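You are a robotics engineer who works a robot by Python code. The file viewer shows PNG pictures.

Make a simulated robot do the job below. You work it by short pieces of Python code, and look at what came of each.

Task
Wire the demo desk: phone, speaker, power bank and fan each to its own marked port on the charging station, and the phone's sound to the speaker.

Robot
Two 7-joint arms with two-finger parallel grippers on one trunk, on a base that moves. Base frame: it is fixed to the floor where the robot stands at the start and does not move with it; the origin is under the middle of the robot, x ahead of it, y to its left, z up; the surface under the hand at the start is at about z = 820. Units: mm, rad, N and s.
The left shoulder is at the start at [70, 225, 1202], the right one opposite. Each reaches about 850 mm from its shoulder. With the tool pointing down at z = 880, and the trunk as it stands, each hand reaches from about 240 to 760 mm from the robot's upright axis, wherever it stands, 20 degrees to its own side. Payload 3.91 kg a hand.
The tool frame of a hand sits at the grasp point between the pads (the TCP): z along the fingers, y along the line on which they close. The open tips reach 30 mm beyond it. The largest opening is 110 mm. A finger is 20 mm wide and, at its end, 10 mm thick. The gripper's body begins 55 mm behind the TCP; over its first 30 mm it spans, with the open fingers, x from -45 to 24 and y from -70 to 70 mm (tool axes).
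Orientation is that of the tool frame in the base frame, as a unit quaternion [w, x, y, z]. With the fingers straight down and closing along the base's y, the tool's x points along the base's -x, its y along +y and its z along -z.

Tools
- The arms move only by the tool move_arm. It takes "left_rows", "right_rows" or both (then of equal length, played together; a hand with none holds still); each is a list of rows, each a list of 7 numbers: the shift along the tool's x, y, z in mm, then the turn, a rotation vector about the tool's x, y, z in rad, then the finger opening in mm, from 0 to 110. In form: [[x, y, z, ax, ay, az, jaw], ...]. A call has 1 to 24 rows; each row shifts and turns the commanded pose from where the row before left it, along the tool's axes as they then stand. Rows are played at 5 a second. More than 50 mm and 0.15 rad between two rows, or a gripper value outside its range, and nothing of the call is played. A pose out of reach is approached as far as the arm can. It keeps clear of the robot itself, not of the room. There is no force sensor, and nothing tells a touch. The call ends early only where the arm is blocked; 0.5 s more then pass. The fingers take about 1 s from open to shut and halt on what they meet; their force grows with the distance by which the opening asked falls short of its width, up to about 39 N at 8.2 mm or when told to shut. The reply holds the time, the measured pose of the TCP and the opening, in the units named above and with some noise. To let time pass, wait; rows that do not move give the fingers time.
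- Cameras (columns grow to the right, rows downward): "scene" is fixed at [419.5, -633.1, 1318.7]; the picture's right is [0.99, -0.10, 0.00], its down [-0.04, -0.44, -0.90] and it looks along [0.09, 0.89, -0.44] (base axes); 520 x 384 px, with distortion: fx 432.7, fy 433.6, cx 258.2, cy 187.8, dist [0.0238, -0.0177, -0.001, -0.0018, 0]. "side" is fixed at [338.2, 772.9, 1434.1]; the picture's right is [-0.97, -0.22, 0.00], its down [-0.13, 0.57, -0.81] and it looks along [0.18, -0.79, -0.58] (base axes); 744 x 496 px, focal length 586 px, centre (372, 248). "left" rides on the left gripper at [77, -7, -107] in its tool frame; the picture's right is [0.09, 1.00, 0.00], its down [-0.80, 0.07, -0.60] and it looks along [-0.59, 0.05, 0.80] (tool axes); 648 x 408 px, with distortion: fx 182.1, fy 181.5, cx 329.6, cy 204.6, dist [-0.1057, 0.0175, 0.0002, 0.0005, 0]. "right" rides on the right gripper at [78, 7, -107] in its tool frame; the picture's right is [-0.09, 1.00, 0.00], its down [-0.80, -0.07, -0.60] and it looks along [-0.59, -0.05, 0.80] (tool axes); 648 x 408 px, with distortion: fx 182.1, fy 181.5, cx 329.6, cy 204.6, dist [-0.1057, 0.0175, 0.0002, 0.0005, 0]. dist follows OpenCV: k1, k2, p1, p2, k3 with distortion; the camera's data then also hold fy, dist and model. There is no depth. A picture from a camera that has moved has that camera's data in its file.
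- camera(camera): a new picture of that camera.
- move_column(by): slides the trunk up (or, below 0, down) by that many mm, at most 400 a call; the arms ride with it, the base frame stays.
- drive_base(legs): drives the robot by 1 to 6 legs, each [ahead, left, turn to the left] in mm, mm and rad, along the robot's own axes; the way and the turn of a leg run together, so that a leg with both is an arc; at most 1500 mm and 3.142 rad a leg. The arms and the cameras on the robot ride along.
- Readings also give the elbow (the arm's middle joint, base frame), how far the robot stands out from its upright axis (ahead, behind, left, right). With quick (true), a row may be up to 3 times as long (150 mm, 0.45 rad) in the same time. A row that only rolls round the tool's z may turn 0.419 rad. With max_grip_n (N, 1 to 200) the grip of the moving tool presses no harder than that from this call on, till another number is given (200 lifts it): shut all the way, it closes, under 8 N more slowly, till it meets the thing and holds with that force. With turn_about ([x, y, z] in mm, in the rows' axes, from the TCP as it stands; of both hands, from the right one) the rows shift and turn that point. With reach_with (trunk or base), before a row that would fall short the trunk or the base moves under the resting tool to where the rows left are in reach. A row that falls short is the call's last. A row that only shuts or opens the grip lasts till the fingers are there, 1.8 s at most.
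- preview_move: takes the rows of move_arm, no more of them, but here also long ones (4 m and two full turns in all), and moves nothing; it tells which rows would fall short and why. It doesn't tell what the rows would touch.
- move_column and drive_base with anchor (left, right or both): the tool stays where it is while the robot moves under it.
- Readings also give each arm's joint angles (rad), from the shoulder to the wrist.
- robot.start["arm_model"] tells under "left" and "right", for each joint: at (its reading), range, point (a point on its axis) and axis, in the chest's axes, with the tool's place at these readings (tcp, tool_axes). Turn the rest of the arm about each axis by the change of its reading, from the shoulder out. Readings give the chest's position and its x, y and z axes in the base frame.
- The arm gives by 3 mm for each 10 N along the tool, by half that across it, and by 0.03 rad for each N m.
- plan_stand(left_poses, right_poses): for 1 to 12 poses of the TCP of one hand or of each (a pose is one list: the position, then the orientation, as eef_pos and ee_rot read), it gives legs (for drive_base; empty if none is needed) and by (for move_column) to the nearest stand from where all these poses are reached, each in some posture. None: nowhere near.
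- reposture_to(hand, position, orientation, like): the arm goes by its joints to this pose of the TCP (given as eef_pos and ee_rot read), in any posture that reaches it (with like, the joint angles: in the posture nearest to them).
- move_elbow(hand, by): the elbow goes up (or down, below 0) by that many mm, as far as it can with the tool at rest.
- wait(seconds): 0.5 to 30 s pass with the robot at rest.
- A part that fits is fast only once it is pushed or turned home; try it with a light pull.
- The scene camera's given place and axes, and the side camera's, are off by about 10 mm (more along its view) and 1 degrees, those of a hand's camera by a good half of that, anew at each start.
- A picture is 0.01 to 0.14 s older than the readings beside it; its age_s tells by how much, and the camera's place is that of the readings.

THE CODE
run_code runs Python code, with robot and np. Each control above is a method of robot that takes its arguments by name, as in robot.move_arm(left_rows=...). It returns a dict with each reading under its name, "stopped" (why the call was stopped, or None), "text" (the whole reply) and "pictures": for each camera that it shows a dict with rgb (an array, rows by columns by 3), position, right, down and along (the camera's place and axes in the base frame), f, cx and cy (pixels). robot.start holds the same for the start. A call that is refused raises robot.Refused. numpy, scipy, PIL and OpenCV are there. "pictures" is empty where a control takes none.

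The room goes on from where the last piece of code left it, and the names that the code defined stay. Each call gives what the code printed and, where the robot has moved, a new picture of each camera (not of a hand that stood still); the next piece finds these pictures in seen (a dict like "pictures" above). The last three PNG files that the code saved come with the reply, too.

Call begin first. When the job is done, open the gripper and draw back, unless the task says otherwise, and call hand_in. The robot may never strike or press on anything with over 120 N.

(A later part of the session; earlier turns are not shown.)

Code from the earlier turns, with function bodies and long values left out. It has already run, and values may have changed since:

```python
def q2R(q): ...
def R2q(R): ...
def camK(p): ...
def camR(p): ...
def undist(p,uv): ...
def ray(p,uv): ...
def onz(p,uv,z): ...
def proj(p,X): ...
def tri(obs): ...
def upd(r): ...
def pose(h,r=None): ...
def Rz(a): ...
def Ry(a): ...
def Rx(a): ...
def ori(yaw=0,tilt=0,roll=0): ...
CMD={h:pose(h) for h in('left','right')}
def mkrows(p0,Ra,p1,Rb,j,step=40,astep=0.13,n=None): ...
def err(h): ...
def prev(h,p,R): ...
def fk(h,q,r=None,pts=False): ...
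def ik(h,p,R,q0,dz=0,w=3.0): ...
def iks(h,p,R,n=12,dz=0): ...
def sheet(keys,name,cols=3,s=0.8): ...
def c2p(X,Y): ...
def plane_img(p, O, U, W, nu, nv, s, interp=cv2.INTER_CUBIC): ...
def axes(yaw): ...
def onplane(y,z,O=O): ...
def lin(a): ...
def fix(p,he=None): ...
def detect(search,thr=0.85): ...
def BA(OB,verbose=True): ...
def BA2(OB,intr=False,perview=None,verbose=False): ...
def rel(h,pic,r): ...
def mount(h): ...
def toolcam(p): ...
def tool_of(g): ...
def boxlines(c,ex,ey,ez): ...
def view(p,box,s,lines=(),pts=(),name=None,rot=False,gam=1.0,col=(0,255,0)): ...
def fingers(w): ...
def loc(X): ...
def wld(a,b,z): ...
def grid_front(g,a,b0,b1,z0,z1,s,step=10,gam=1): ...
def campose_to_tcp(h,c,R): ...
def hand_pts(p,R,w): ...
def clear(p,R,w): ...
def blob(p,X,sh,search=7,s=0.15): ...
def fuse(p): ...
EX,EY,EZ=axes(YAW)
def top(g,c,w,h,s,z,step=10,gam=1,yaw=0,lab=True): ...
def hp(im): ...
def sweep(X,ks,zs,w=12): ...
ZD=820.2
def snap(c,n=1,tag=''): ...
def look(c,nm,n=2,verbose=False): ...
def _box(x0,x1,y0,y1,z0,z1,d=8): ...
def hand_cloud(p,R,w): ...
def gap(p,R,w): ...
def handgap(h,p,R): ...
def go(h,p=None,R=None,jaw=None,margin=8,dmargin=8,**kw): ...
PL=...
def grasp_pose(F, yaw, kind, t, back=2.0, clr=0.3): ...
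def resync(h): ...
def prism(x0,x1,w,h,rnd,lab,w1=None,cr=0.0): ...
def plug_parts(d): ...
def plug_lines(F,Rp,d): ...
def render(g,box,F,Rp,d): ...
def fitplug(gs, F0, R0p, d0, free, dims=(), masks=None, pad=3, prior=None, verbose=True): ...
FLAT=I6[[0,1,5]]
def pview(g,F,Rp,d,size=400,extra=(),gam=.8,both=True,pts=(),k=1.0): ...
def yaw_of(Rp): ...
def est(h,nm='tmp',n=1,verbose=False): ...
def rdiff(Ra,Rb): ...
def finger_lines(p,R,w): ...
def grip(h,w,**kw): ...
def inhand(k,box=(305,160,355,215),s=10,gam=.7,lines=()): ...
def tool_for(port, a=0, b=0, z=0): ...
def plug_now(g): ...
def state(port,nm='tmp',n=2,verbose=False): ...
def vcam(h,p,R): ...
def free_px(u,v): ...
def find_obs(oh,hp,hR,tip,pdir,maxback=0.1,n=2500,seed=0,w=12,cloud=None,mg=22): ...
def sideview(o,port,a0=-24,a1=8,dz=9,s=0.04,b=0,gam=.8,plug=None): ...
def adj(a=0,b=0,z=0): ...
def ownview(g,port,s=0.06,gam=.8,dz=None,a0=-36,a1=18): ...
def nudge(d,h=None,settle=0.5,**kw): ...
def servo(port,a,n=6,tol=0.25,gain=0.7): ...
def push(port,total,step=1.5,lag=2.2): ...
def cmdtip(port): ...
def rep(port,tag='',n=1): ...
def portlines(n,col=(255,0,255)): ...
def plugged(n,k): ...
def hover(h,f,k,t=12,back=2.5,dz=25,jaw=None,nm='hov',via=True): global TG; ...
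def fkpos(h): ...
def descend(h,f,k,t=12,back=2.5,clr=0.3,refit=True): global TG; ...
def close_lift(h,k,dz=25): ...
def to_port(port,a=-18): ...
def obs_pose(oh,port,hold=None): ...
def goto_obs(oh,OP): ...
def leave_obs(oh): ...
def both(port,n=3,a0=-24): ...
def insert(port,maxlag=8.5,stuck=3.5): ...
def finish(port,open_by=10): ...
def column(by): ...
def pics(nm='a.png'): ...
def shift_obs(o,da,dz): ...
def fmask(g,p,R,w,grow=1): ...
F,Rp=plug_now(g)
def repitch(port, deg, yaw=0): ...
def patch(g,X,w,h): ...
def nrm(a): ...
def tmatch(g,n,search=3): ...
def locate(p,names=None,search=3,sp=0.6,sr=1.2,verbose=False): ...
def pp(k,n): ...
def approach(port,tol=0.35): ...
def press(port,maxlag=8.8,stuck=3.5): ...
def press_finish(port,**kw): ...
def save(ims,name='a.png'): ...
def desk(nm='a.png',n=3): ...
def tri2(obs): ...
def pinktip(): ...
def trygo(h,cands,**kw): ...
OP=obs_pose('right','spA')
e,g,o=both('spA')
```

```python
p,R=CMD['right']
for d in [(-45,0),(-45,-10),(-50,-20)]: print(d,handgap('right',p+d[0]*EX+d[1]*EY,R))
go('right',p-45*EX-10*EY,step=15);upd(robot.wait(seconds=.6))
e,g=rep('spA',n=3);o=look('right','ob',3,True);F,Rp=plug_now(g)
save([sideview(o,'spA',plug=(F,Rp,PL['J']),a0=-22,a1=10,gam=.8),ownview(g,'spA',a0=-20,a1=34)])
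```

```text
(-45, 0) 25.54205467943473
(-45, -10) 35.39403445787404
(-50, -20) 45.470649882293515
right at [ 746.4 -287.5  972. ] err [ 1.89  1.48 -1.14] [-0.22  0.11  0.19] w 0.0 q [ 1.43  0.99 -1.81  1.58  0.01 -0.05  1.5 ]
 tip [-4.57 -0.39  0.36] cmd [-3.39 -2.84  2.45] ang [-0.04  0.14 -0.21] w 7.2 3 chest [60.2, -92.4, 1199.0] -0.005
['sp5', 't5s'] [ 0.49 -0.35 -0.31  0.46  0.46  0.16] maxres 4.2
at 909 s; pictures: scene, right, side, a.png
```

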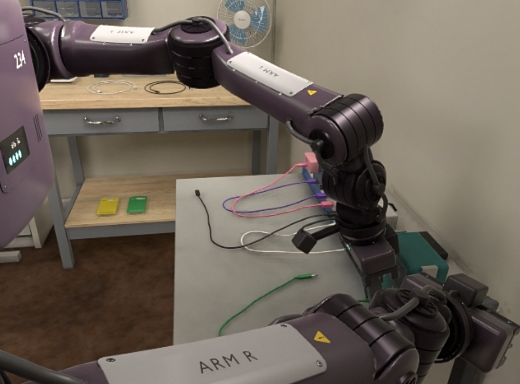

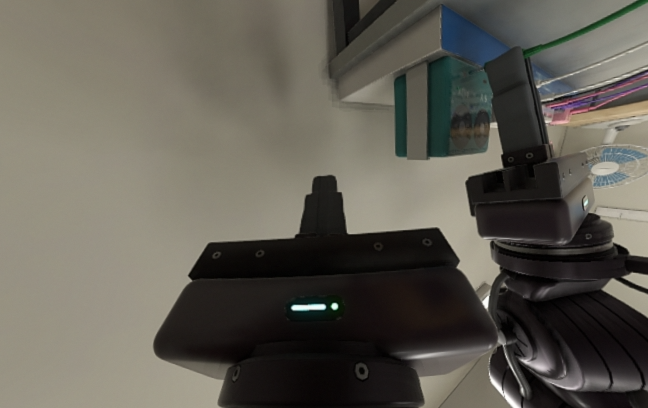

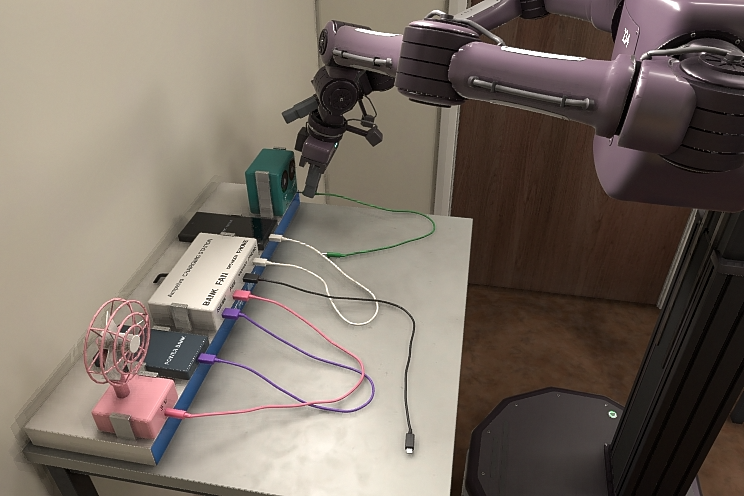

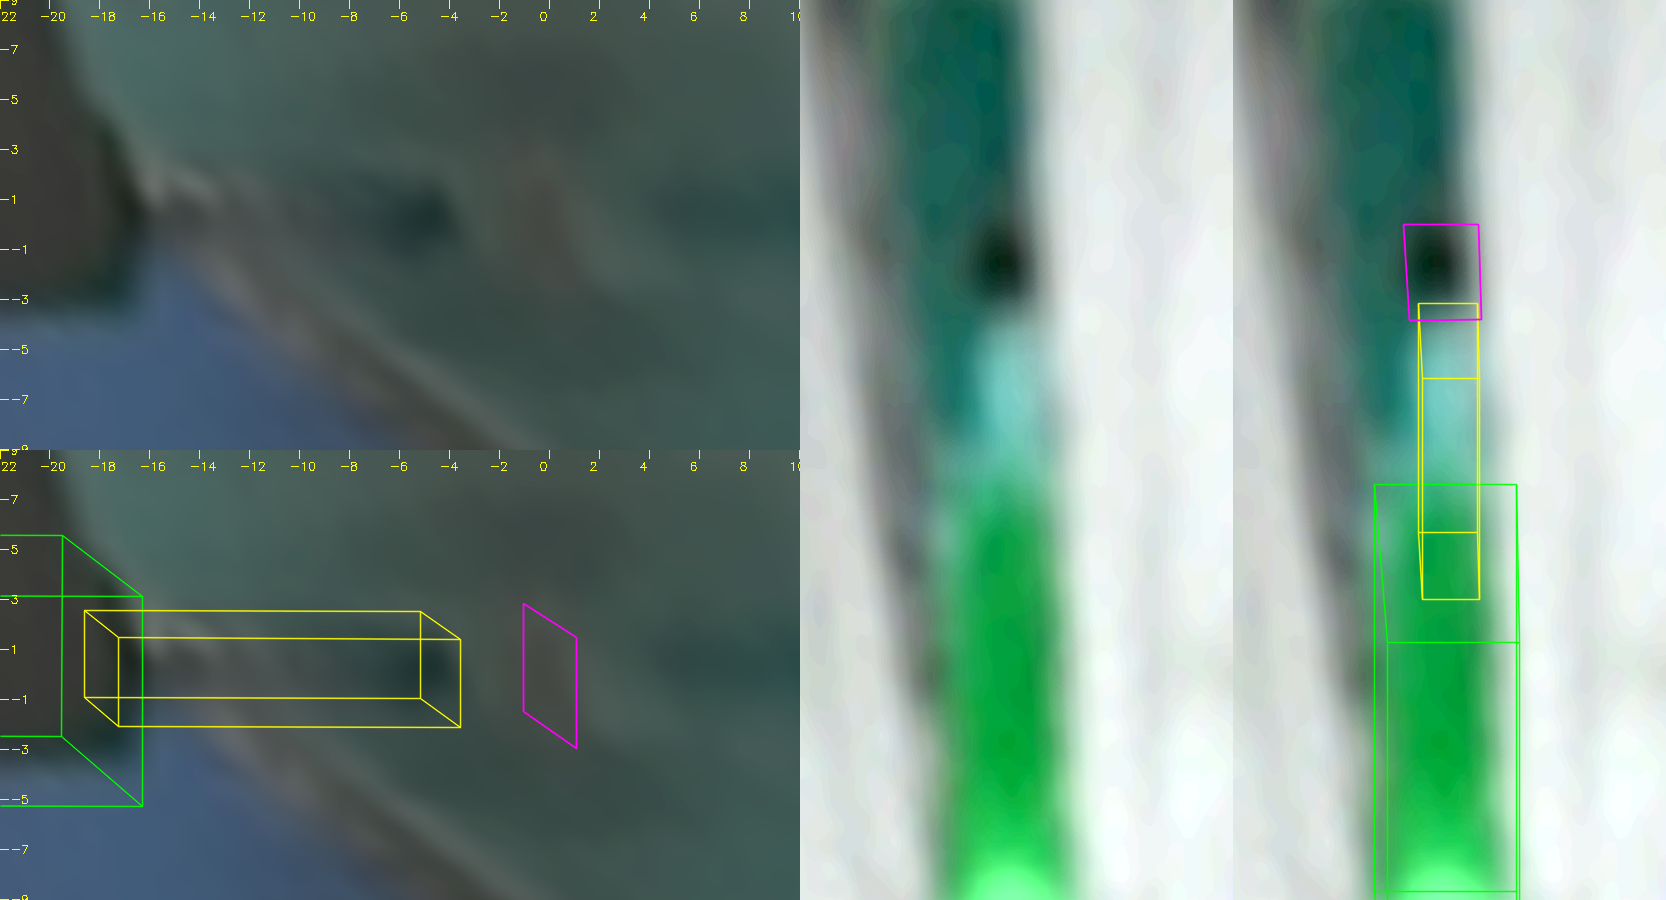

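```python
go('right',OP[0],step=15);upd(robot.wait(seconds=.6))
approach('spA',tol=0.3)
ok=press('spA');print(ok);_=both('spA',a0=-22)
```

```text
right at [ 789.1 -274.   972.1] err [ 0.15  2.75 -1.04] [-0.2   0.02  0.17] w 0.0 q [ 1.45  0.85 -1.81  1.39 -0.    0.    1.54]
start tip [-4.57 -0.38  0.37] cmd [-3.39 -2.84  2.45] ang [-0.04  0.14 -0.21] w 7.2 3 chest [62.6, -92.7, 1196.4] -0.0052
near tip [-3.83  0.19 -0.45] cmd [-2.19 -2.61  2.23] ang [-0.05  0.11 -0.25] w 7.2 4 chest [62.6, -92.7, 1196.4] -0.0052
near tip [-2.88 -0.26  0.62] cmd [-0.99 -2.73  2.5 ] ang [-0.05  0.14 -0.22] w 7.2 4 chest [62.6, -92.7, 1196.4] -0.0052
near tip [-1.48 -0.3   0.46] cmd [ 0.21 -2.57  2.13] ang [-0.07  0.11 -0.25] w 7.2 3 chest [62.6, -92.7, 1196.4] -0.0052
near tip [-1.56 -0.44 -0.5 ] cmd [ 0.21 -2.39  1.85] ang [-0.06  0.11 -0.25] w 7.2 4 chest [62.6, -92.7, 1196.4] -0.0052
near tip [-1.38  0.47  0.42] cmd [ 0.21 -2.12  2.15] ang [-0.04  0.18 -0.22] w 7.2 4 chest [62.6, -92.7, 1196.4] -0.0052
near tip [-1.67  0.1  -0.57] cmd [ 0.21 -2.41  1.9 ] ang [-0.04  0.12 -0.24] w 7.2 4 chest [62.6, -92.7, 1196.4] -0.0052
near tip [-0.46 -0.03  0.36] cmd [ 0.78 -2.47  2.24] ang [-0.02  0.13 -0.21] w 7.2 4 chest [62.6, -92.7, 1196.4] -0.0052
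 tip [-0.5  -0.1   0.38] cmd [ 0.78 -2.47  2.24] ang [-0.02  0.13 -0.22] w 7.2 4 chest [62.6, -92.7, 1196.4] -0.0052
push lag 0.0 tip [ 0.3  -0.59  0.42] cmd [ 1.78 -2.47  2.05] ang [-0.04  0.14 -0.21] w 7.2 4 chest [62.6, -92.7, 1196.4] -0.0052
push lag 0.2 tip [ 1.2   0.05 -0.35] cmd [ 2.78 -2.17  1.84] ang [-0.03  0.11 -0.22] w 7.2 3 chest [62.5, -92.7, 1196.4] -0.0051
push lag 0.3 tip [ 2.06  0.06 -0.15] cmd [ 3.78 -2.17  2.02] ang [-0.1   0.14 -0.28] w 7.2 3 chest [62.3, -92.9, 1196.4] -0.0049
push lag 0.5 tip [ 3.08  0.02 -0.25] cmd [ 5.28 -2.29  1.91] ang [-0.08  0.35 -0.28] w 7.2 4 chest [62.0, -93.0, 1196.4] -0.0047
push lag 1.0 tip [ 3.61 -0.18 -0.27] cmd [ 6.78 -2.36  1.84] ang [ 0.04  0.43 -0.09] w 7.2 3 chest [60.7, -93.1, 1196.1] -0.0046
push lag 1.9 tip [ 4.29  0.09 -0.25] cmd [ 8.28 -2.44  1.79] ang [ 0.02  0.5  -0.13] w 7.2 4 chest [60.5, -93.1, 1196.1] -0.0044
push lag 2.7 tip [ 6.    0.02 -0.29] cmd [ 9.78 -2.42  1.78] ang [-0.01  0.41 -0.21] w 7.2 4 chest [60.8, -93.3, 1196.1] -0.0046
push lag 2.5 tip [ 7.15 -0.32  0.04] cmd [11.28 -2.42  1.76] ang [-0.01  0.56 -0.28] w 7.2 3 chest [60.3, -93.2, 1196.1] -0.0042
push lag 2.9 tip [ 7.99 -0.05 -0.08] cmd [12.78 -2.51  1.83] ang [-0.01  0.76 -0.22] w 7.2 4 chest [60.8, -92.6, 1194.7] -0.0039
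push lag 3.5 tip [ 8.41  0.13 -0.18] cmd [14.28 -2.49  1.84] ang [-0.01  0.88 -0.19] w 7.2 4 chest [60.6, -92.6, 1194.7] -0.0037
push lag 4.6 tip [ 8.74 -0.08 -0.04] cmd [15.78 -2.43  1.82] ang [ 0.04  0.89 -0.21] w 7.2 4 chest [60.6, -92.3, 1196.5] -0.003
push lag 5.8 tip [ 9.18 -0.17 -0.12] cmd [16.78 -2.45  1.84] ang [ 0.12  1.02 -0.2 ] w 7.2 4 chest [60.1, -92.9, 1195.8] -0.0027
push lag 6.4 tip [ 9.56 -0.04 -0.16] cmd [17.78 -2.49  1.83] ang [ 0.15  1.02 -0.19] w 7.2 4 chest [59.9, -92.8, 1195.8] -0.0025
push lag 7.0 tip [13.14 -0.23 -0.13] cmd [18.78 -2.47  1.82] ang [ 0.15  0.75 -0.17] w 7.2 3 chest [60.7, -93.6, 1194.5] -0.0033
HOME
True
 tip [13.15 -0.25 -0.13] cmd [18.78 -2.47  1.82] ang [ 0.15  0.75 -0.17] w 7.2 3 chest [60.7, -93.6, 1194.5] -0.0033
at 942 s; pictures: scene, right, left, side, a.png
```

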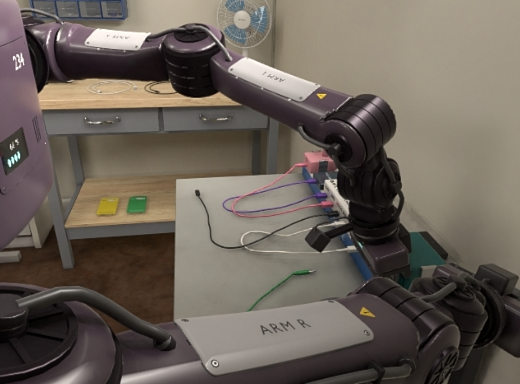

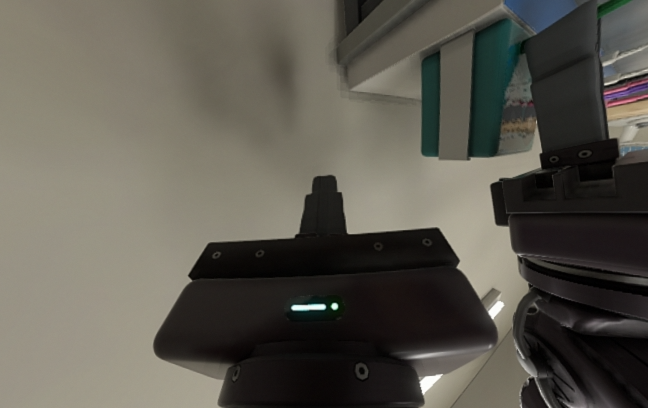

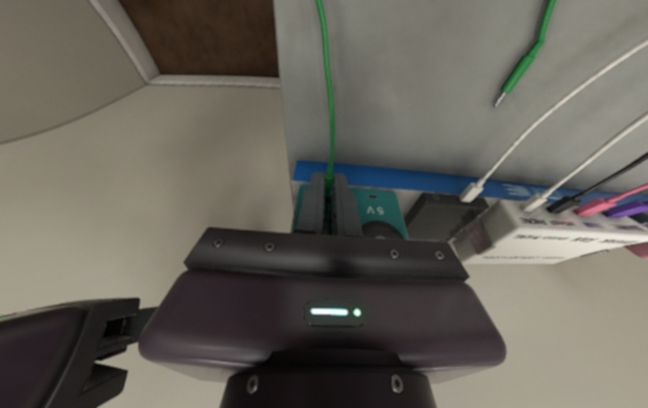

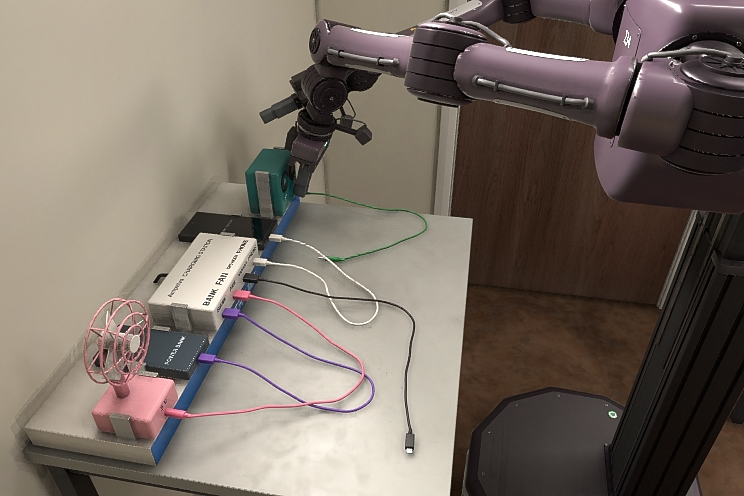

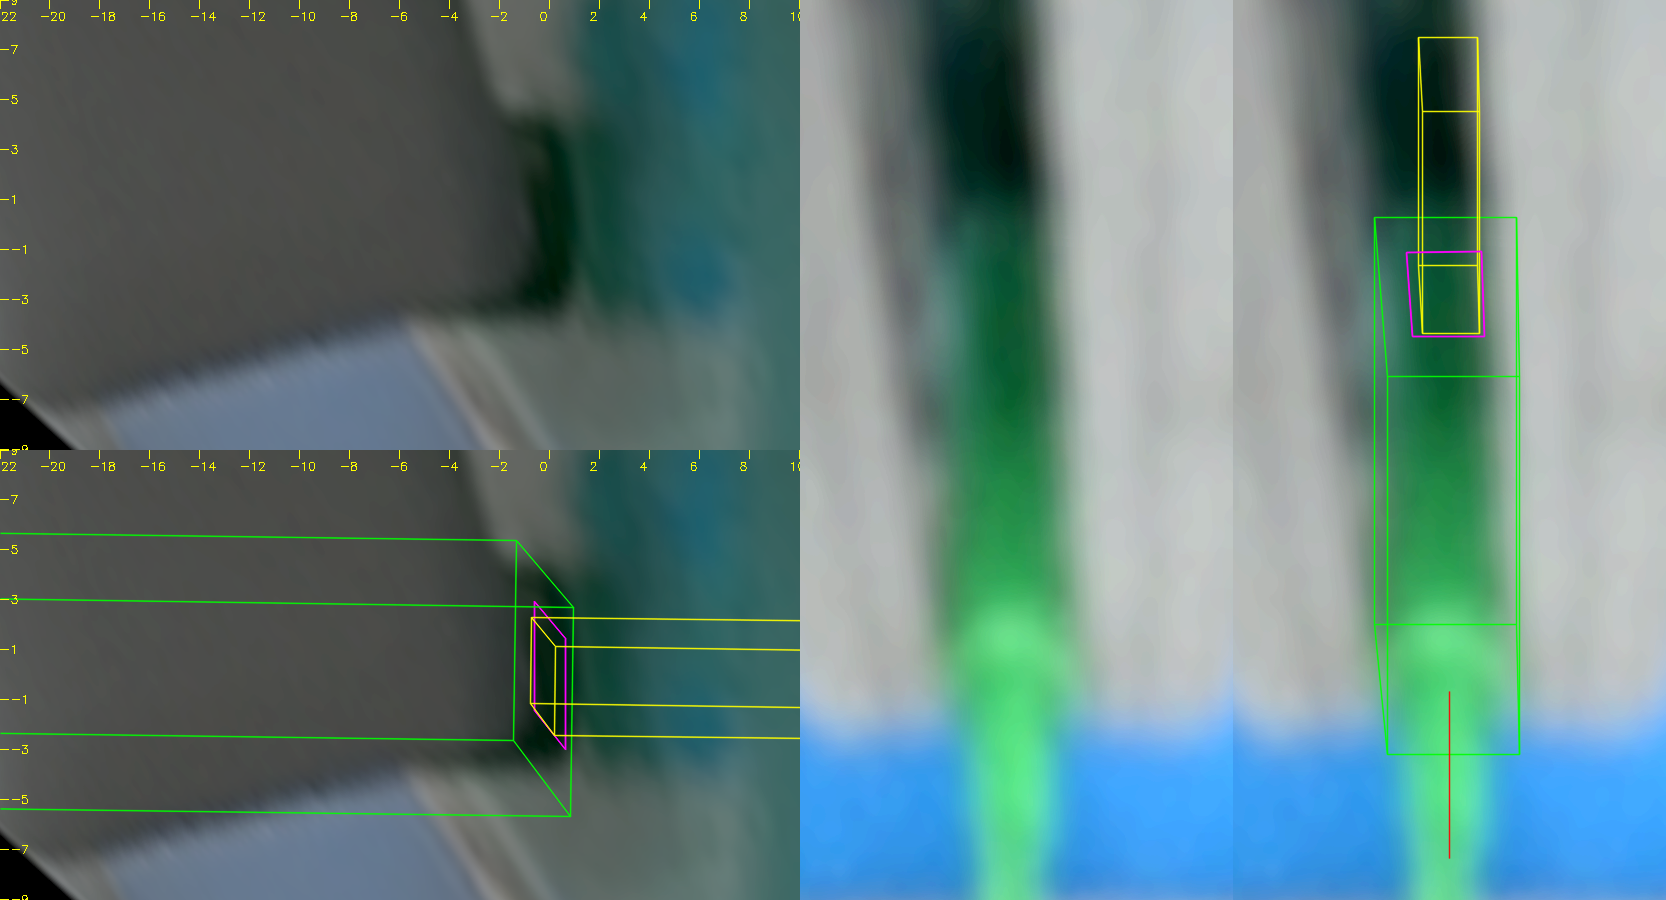

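```python
nudge((1.5,0,0));rep('spA','seat');finish('spA')
```

```text
seat tip [13.44 -0.14 -0.13] cmd [20.28 -2.47  1.82] ang [ 0.1   0.87 -0.19] w 7.2 3 chest [60.2, -93.7, 1194.5] -0.0029
 tip [13.43 -0.2  -0.1 ] cmd [20.28 -2.47  1.82] ang [ 0.1   0.87 -0.18] w 7.2 3 chest [60.2, -93.7, 1194.5] -0.0029
neutral tip [13.48 -0.17 -0.1 ] cmd [14.68 -2.47  1.82] ang [ 0.02  0.32 -0.14] w 7.2 3 chest [62.4, -93.0, 1195.5] -0.0051
pull tip [13.42 -0.25 -0.06] cmd [12.48 -2.47  1.82] ang [-0.03 -0.03 -0.15] w 7.2 3 chest [62.4, -91.8, 1195.3] -0.006
back tip [13.48 -0.17 -0.14] cmd [15.68 -2.47  1.82] ang [ 0.06  0.02 -0.13] w 7.2 3 chest [61.7, -93.0, 1195.2] -0.0048
moved by the pull -0.06170005218931074
width 18.0 None
 tip [10.19 -0.62 25.01] cmd [11.68 -2.47 26.82] ang [ 0.13  0.03 -0.08] w 18.0 3 chest [62.9, -92.7, 1201.0] -0.0052
['sp5'] [ 0.2   0.21 -0.08 -0.07  0.15  0.24] maxres 0.0
at 952 s; pictures: scene, left, side, a.png
```

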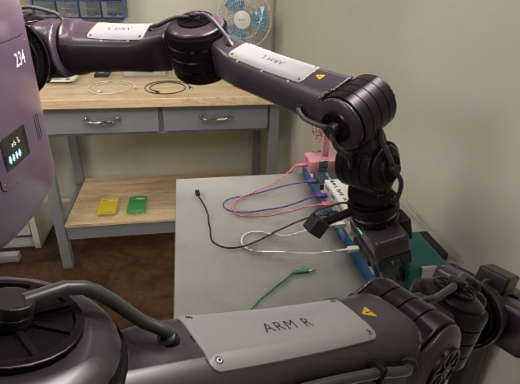

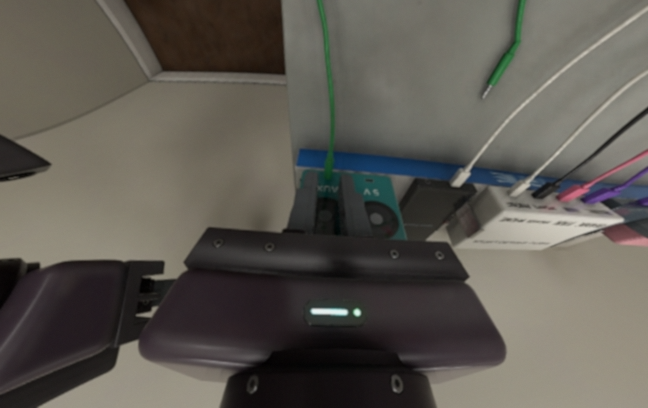

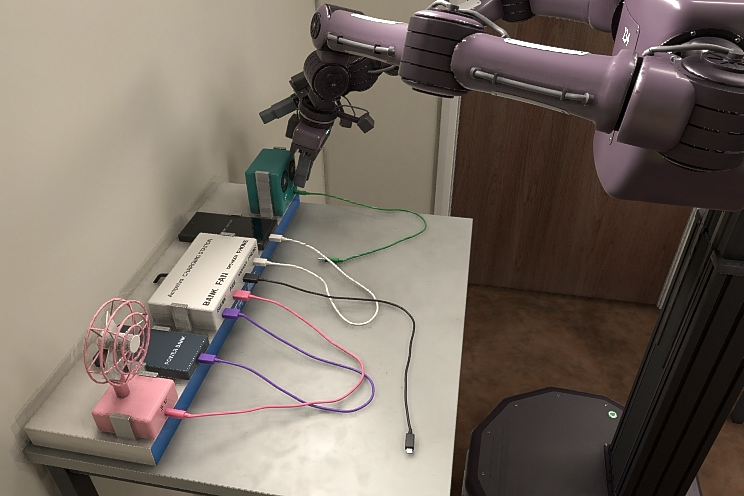

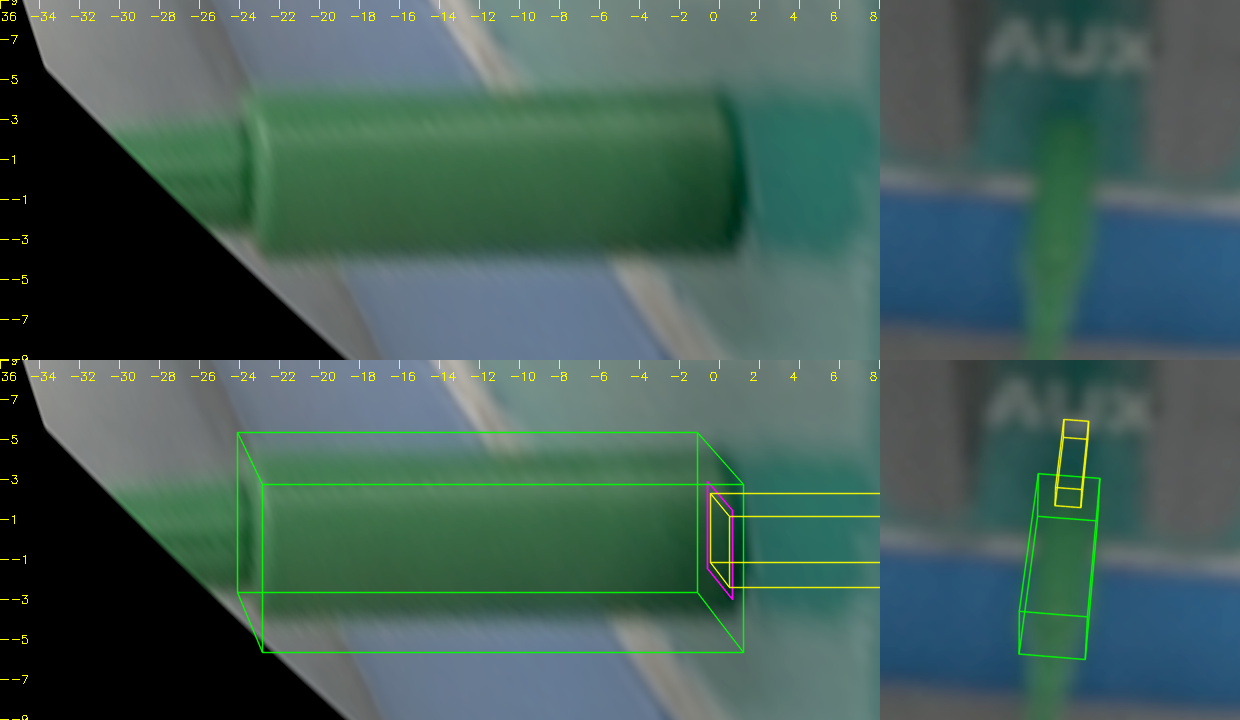

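```python
go('left',CMD['left'][0]+[-45,5,30],margin=0,step=15); plugged('spA','J'); leave_obs('right')
go('left',[590,-25,925],ori(3,16),jaw=24)
upd(robot.wait(seconds=.5));g=look('left','gr2',3,True)
save([top(g,(600,-15),130,110,0.14,ZD+4.1)]);gsd=desk('b.png')
```

```text
left at [ 642.2 -143.1  950.3] err [-1.55  2.86 -2.51] [ 0.02 -0.05 -0.09] w 18.0 q [ 1.7  -0.05 -1.78  1.09 -1.33 -0.05  2.77]
right at [ 750.5 -292.5  987.3] err [ 0.75  1.23 -0.84] [-0.26  0.1   0.43] w 0.0 q [ 1.44  1.   -1.81  1.57  0.   -0.03  1.5 ]
right at [ 679.9 -342.2 1012.6] err [-2.19 -0.03 -0.54] [-0.16  0.03 -0.08] w 0.0 q [ 1.46  1.29 -1.79  1.83 -0.04 -0.01  1.45]
left at [586.9 -20.7 921.4] err [-3.1  4.3 -3.6] [-0.03  0.01 -0.34] w 24.0 q [ 1.68  0.42 -1.77  1.65 -1.32 -0.18  2.85]
['sp5', 'tB', 't5s', 'tA'] [-0.09 -0.07  0.14  0.21  0.04  0.43] maxres 1.3
at 957 s; pictures: scene, right, left, side, a.png, b.png
```

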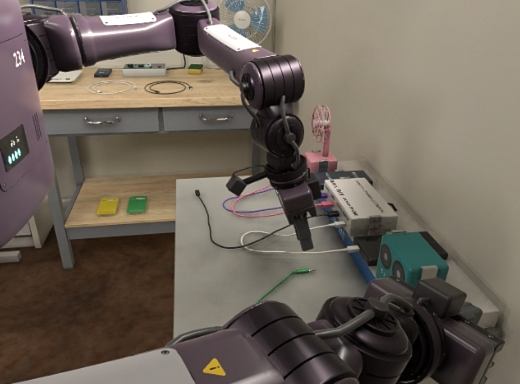

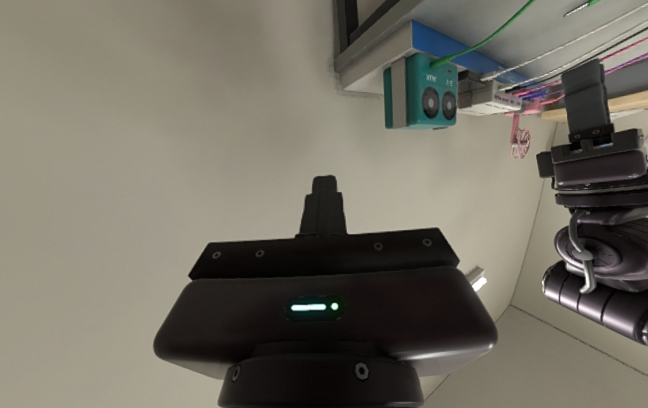

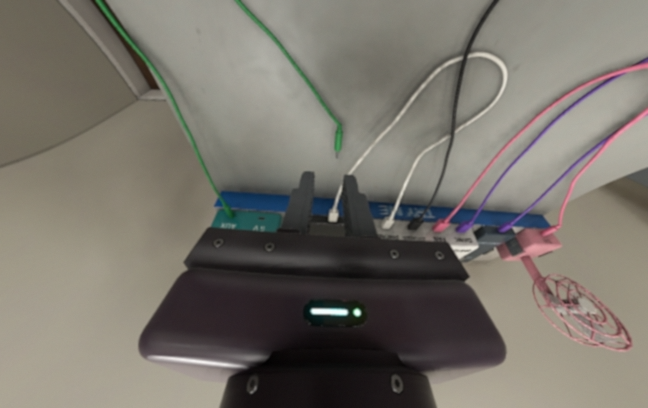

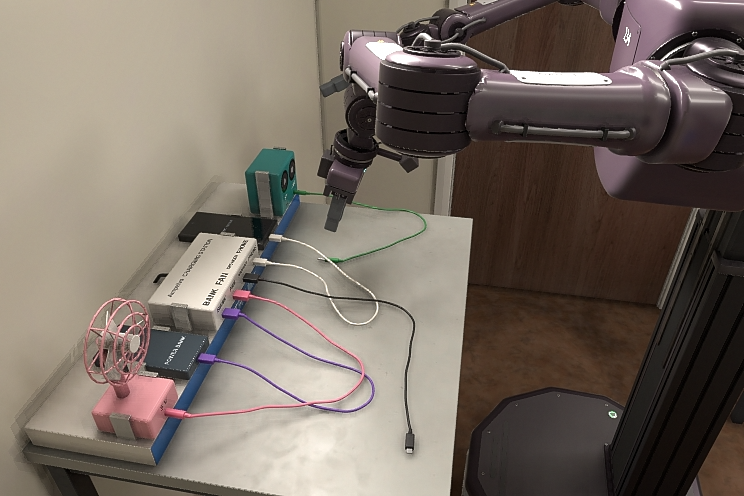

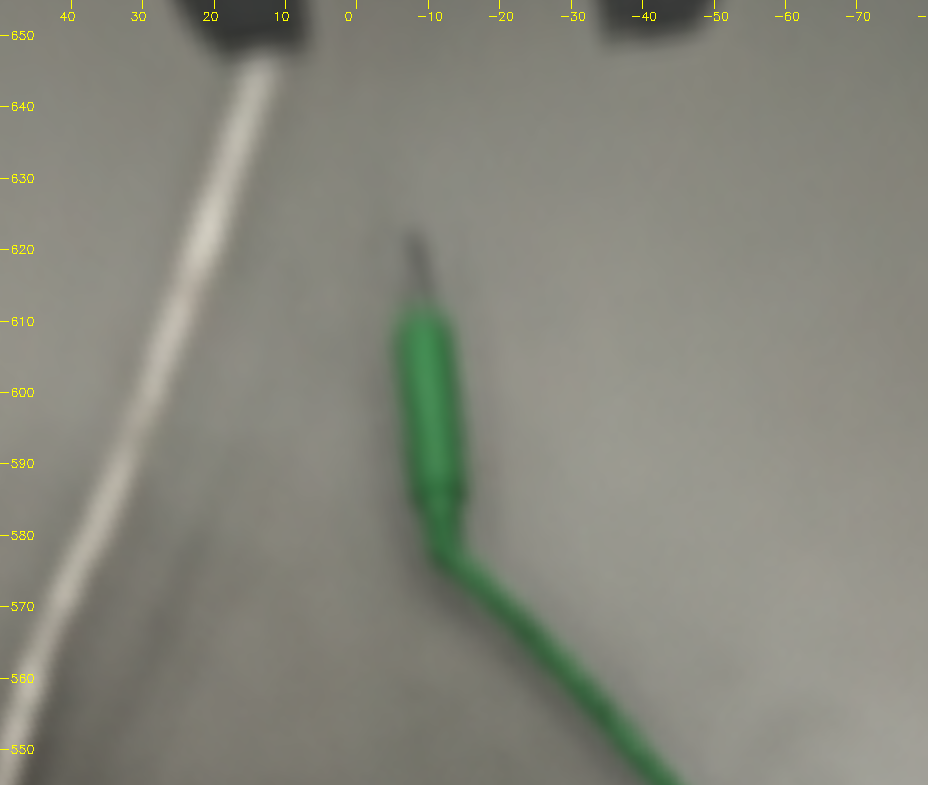

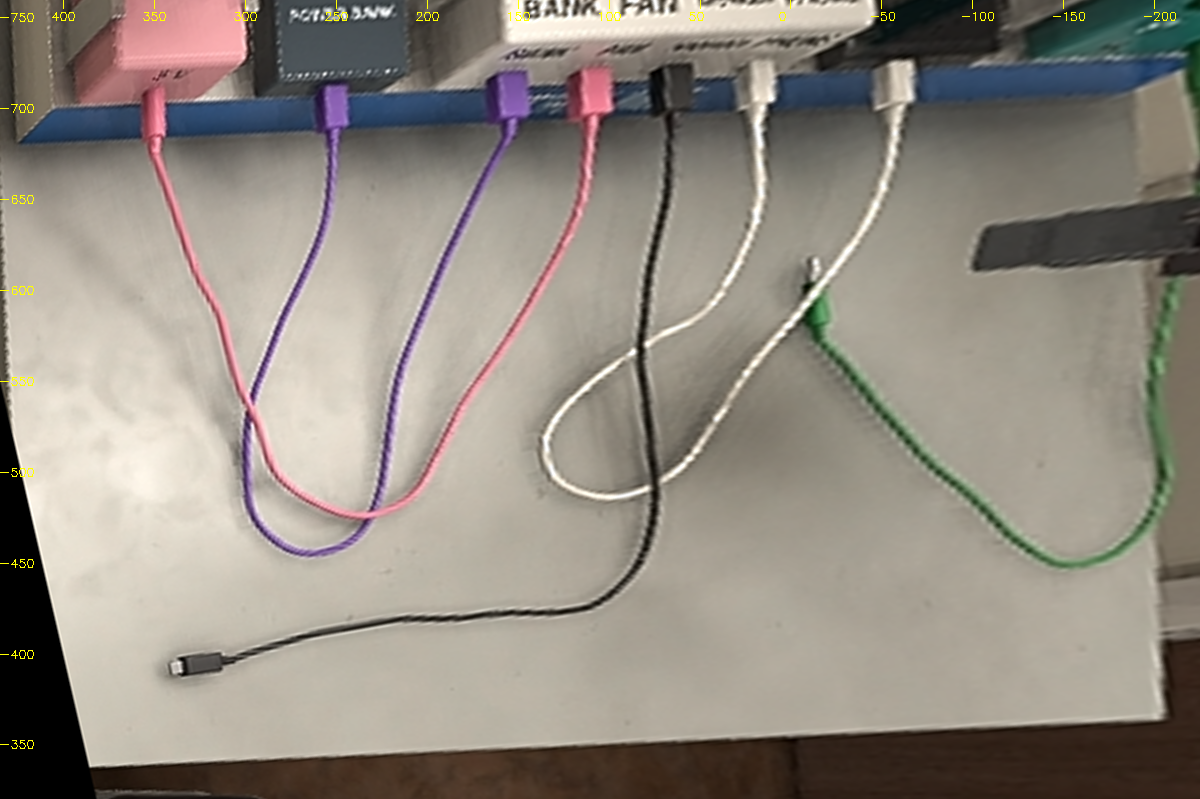

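```python
f=fitplug([g],np.array([609,-9.5,ZD+4.1]),Rz(6),PL['J'],FLAT,prior=[3,3,5])
p,R,g=hover('left',f,'J',t=16,back=2.5,via=False,jaw=19)
f=fitplug([g],f[0],f[1],PL['J'],FLAT,prior=[3,3,5])
f=descend('left',f,'J',t=16,back=2.5)
```

```text
fit [607.99  -9.08 824.3 ] ypr [5.81 0.   0.  ] dx [-0.96  0.52 -0.19] {} rms 3.4
left at [586.1  -7.8 875.4] err [-1.62  3.35 -1.69] [-0.31  0.21 -0.41] w 18.8 q [ 1.61  0.44 -1.83  1.64 -1.24 -0.24  2.86]
pose err [-2.13  2.97 -1.3 ] [-0.31  0.25 -0.37] []
fit [608.31  -8.86 824.3 ] ypr [5.56 0.   0.  ] dx [ 0.34  0.19 -0.25] {} rms 5.0
12 tool-target [-1.86  2.65 10.1 ] ang [-0.25  0.26 -0.12] plug shift [-0.99  0.41  0.  ] 0.3 0
4 tool-target [ 0.13 -0.3   4.4 ] ang [-0.31  0.28 -0.48] plug shift [ 1.39 -0.71  0.  ] 0.5 0
0 tool-target [0.13 0.73 0.12] ang [-0.35  0.23 -0.44] plug shift [ 0.57 -0.47  0.  ] 0.9 0
in hand [-12.12  -0.    32.42] lateral -0.8713991612492238
at 964 s; pictures: scene, left, side, a.png
```

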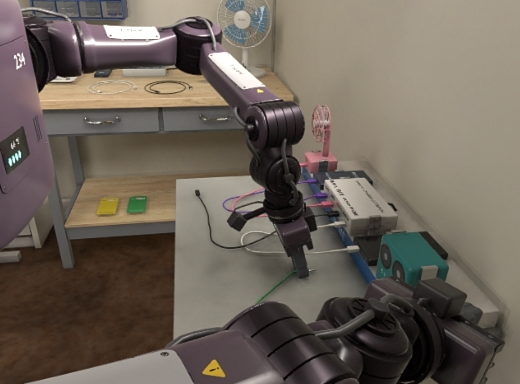

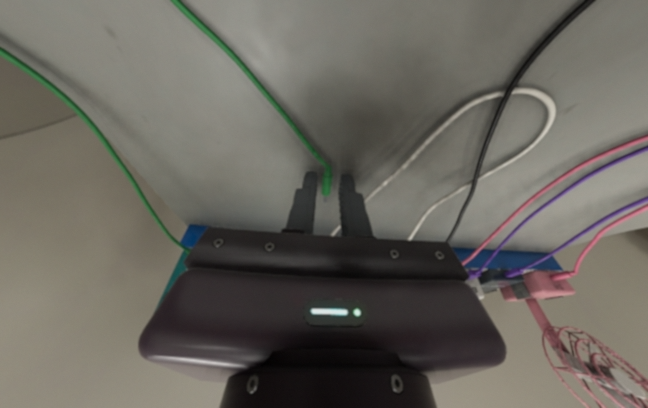

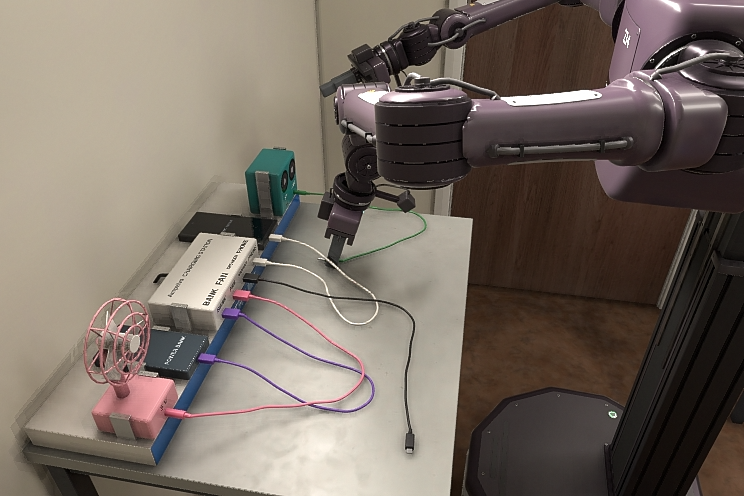

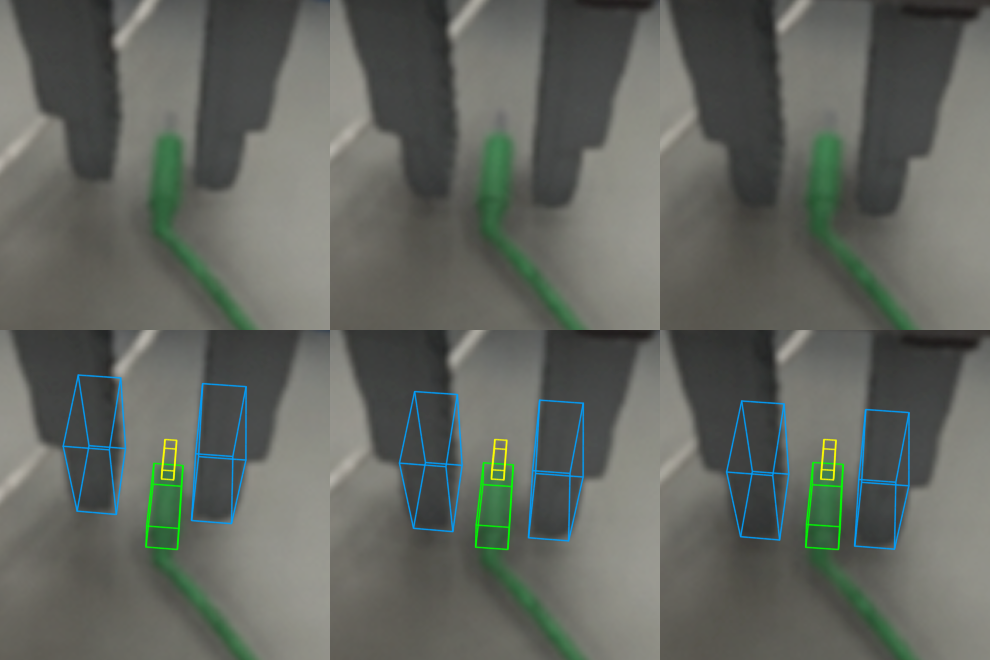

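```python
close_lift('left','J')
go('left',[600,-38,895],ori(3,16),step=10)
adj(0.5,0,0.4)
to_port('phJ',a=-20)
OP=obs_pose('right','phJ')
```

```text
width 11.8 None
width 7.0 None
left at [587.5 -11.  877.2] err [-1.31  2.14 -1.59] [-0.14  0.11 -0.02] w 7.0 q [ 1.61  0.43 -1.82  1.63 -1.26 -0.25  2.86]
left at [598.7 -35.9 892.8] err [-1.3  2.1 -2.2] [-0.2  -0.22  0.1 ] w 7.0 q [ 1.65  0.35 -1.82  1.57 -1.26 -0.19  2.83]
left at [632.8 -35.5 895.4] err [-0.31  2.45 -0.68] [-0.15 -0.13 -0.18] w 7.0 q [ 1.63  0.31 -1.82  1.41 -1.23 -0.16  2.72]
left at [656.9 -35.1 887.9] err [-1.18  1.6  -2.18] [-0.02 -0.13 -0.27] w 7.0 q [ 1.61  0.26 -1.83  1.28 -1.2  -0.13  2.63]
 tip [-14.13   2.12  -2.26] cmd [-13.3  -0.    0. ] ang [ 0.01 -0.03 -0.2 ] w 7.0 5 chest [61.3, -91.7, 1203.5] -0.0045
obs 2.28 (-60, 210, 80, 32, 70) [ 774.48 -184.4   981.8 ] margin 0.97
at 973 s; pictures: scene, left, side, b.png
```

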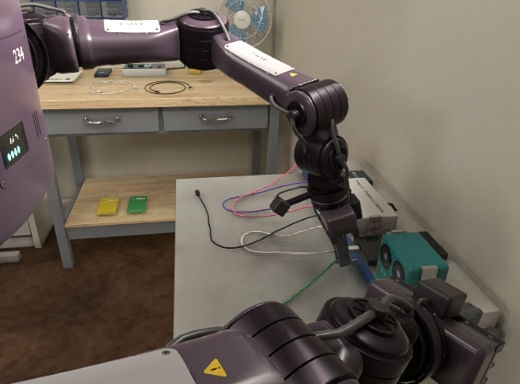

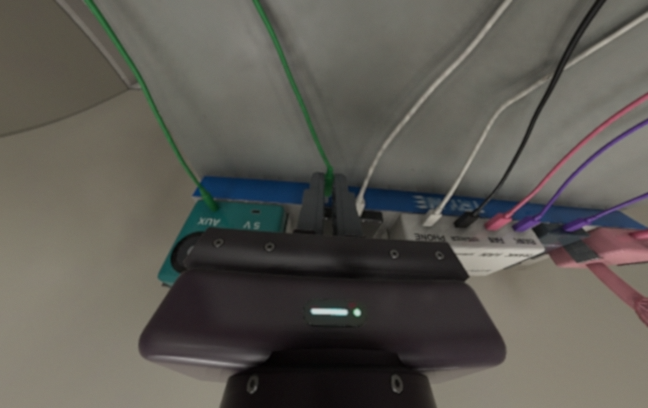

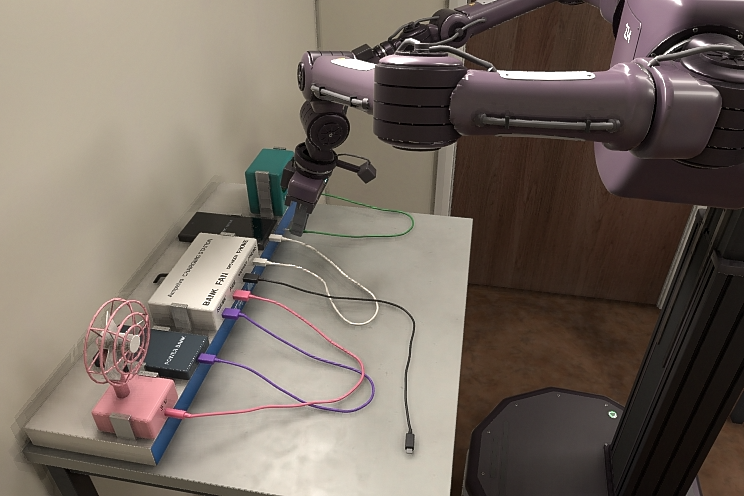

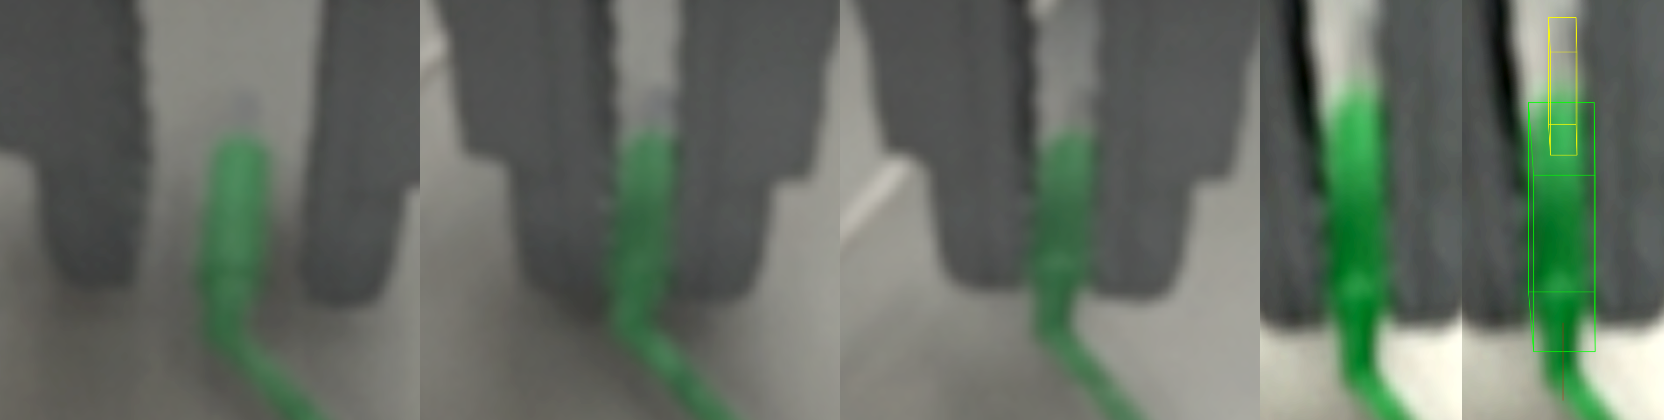

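```python
OP=(OP[0]+[0,-3,6],OP[1]);print({k:round(float(v),1) for k,v in gap(*OP,2).items() if v<40})
goto_obs('right',OP)
servo('phJ',-5,n=4,tol=.5)
e,g=rep('phJ',n=3);o=look('right','ob',3,True);F,Rp=plug_now(g);print(g['nl'])
save([sideview(o,'phJ',plug=(F,Rp,PL['J']),a0=-22,a1=10,gam=.6),ownview(g,'phJ',a0=-24,a1=30,gam=.6)])
```

```text
{'speaker': 26.4}
right at [ 666.3 -251.  1025.9] err [-1.31  1.82 -1.9 ] [-0.04  0.06  0.14] w 0.0 q [ 1.52  1.17 -1.8   1.97 -0.07 -0.26  1.52]
right at [ 735.1 -200.8 1001. ] err [-0.18  3.58 -1.8 ] [-0.13  0.13  0.25] w 0.0 q [ 1.45  0.88 -1.76  1.68 -0.05 -0.26  1.54]
right at [ 774.  -185.5  986.8] err [-0.48  1.9  -1.  ] [-0.22  0.11  0.19] w 0.0 q [ 1.42  0.74 -1.76  1.48 -0.04 -0.2   1.55]
tip [-14.62   2.75  -2.29] ang [-0.03 -0.03 -0.23] 5
tip [-4.72 -0.1  -0.6 ] ang [-0.    0.04 -0.13] 7
tip [-5.35  0.43 -0.33] ang [ 0.01  0.06 -0.13] 6
 tip [-5.36  0.45 -0.33] cmd [-3.87 -1.85  2.02] ang [ 0.01  0.06 -0.13] w 7.0 6 chest [61.8, -92.1, 1205.2] -0.0052
['cL', 'cR'] [-0.94  0.11  0.23 -0.25 -0.29  0.16] maxres 0.3
['sp5', 'cR', 'tB', 'tF', 't5s', 'tA']
at 981 s; pictures: scene, right, left, side, a.png
```

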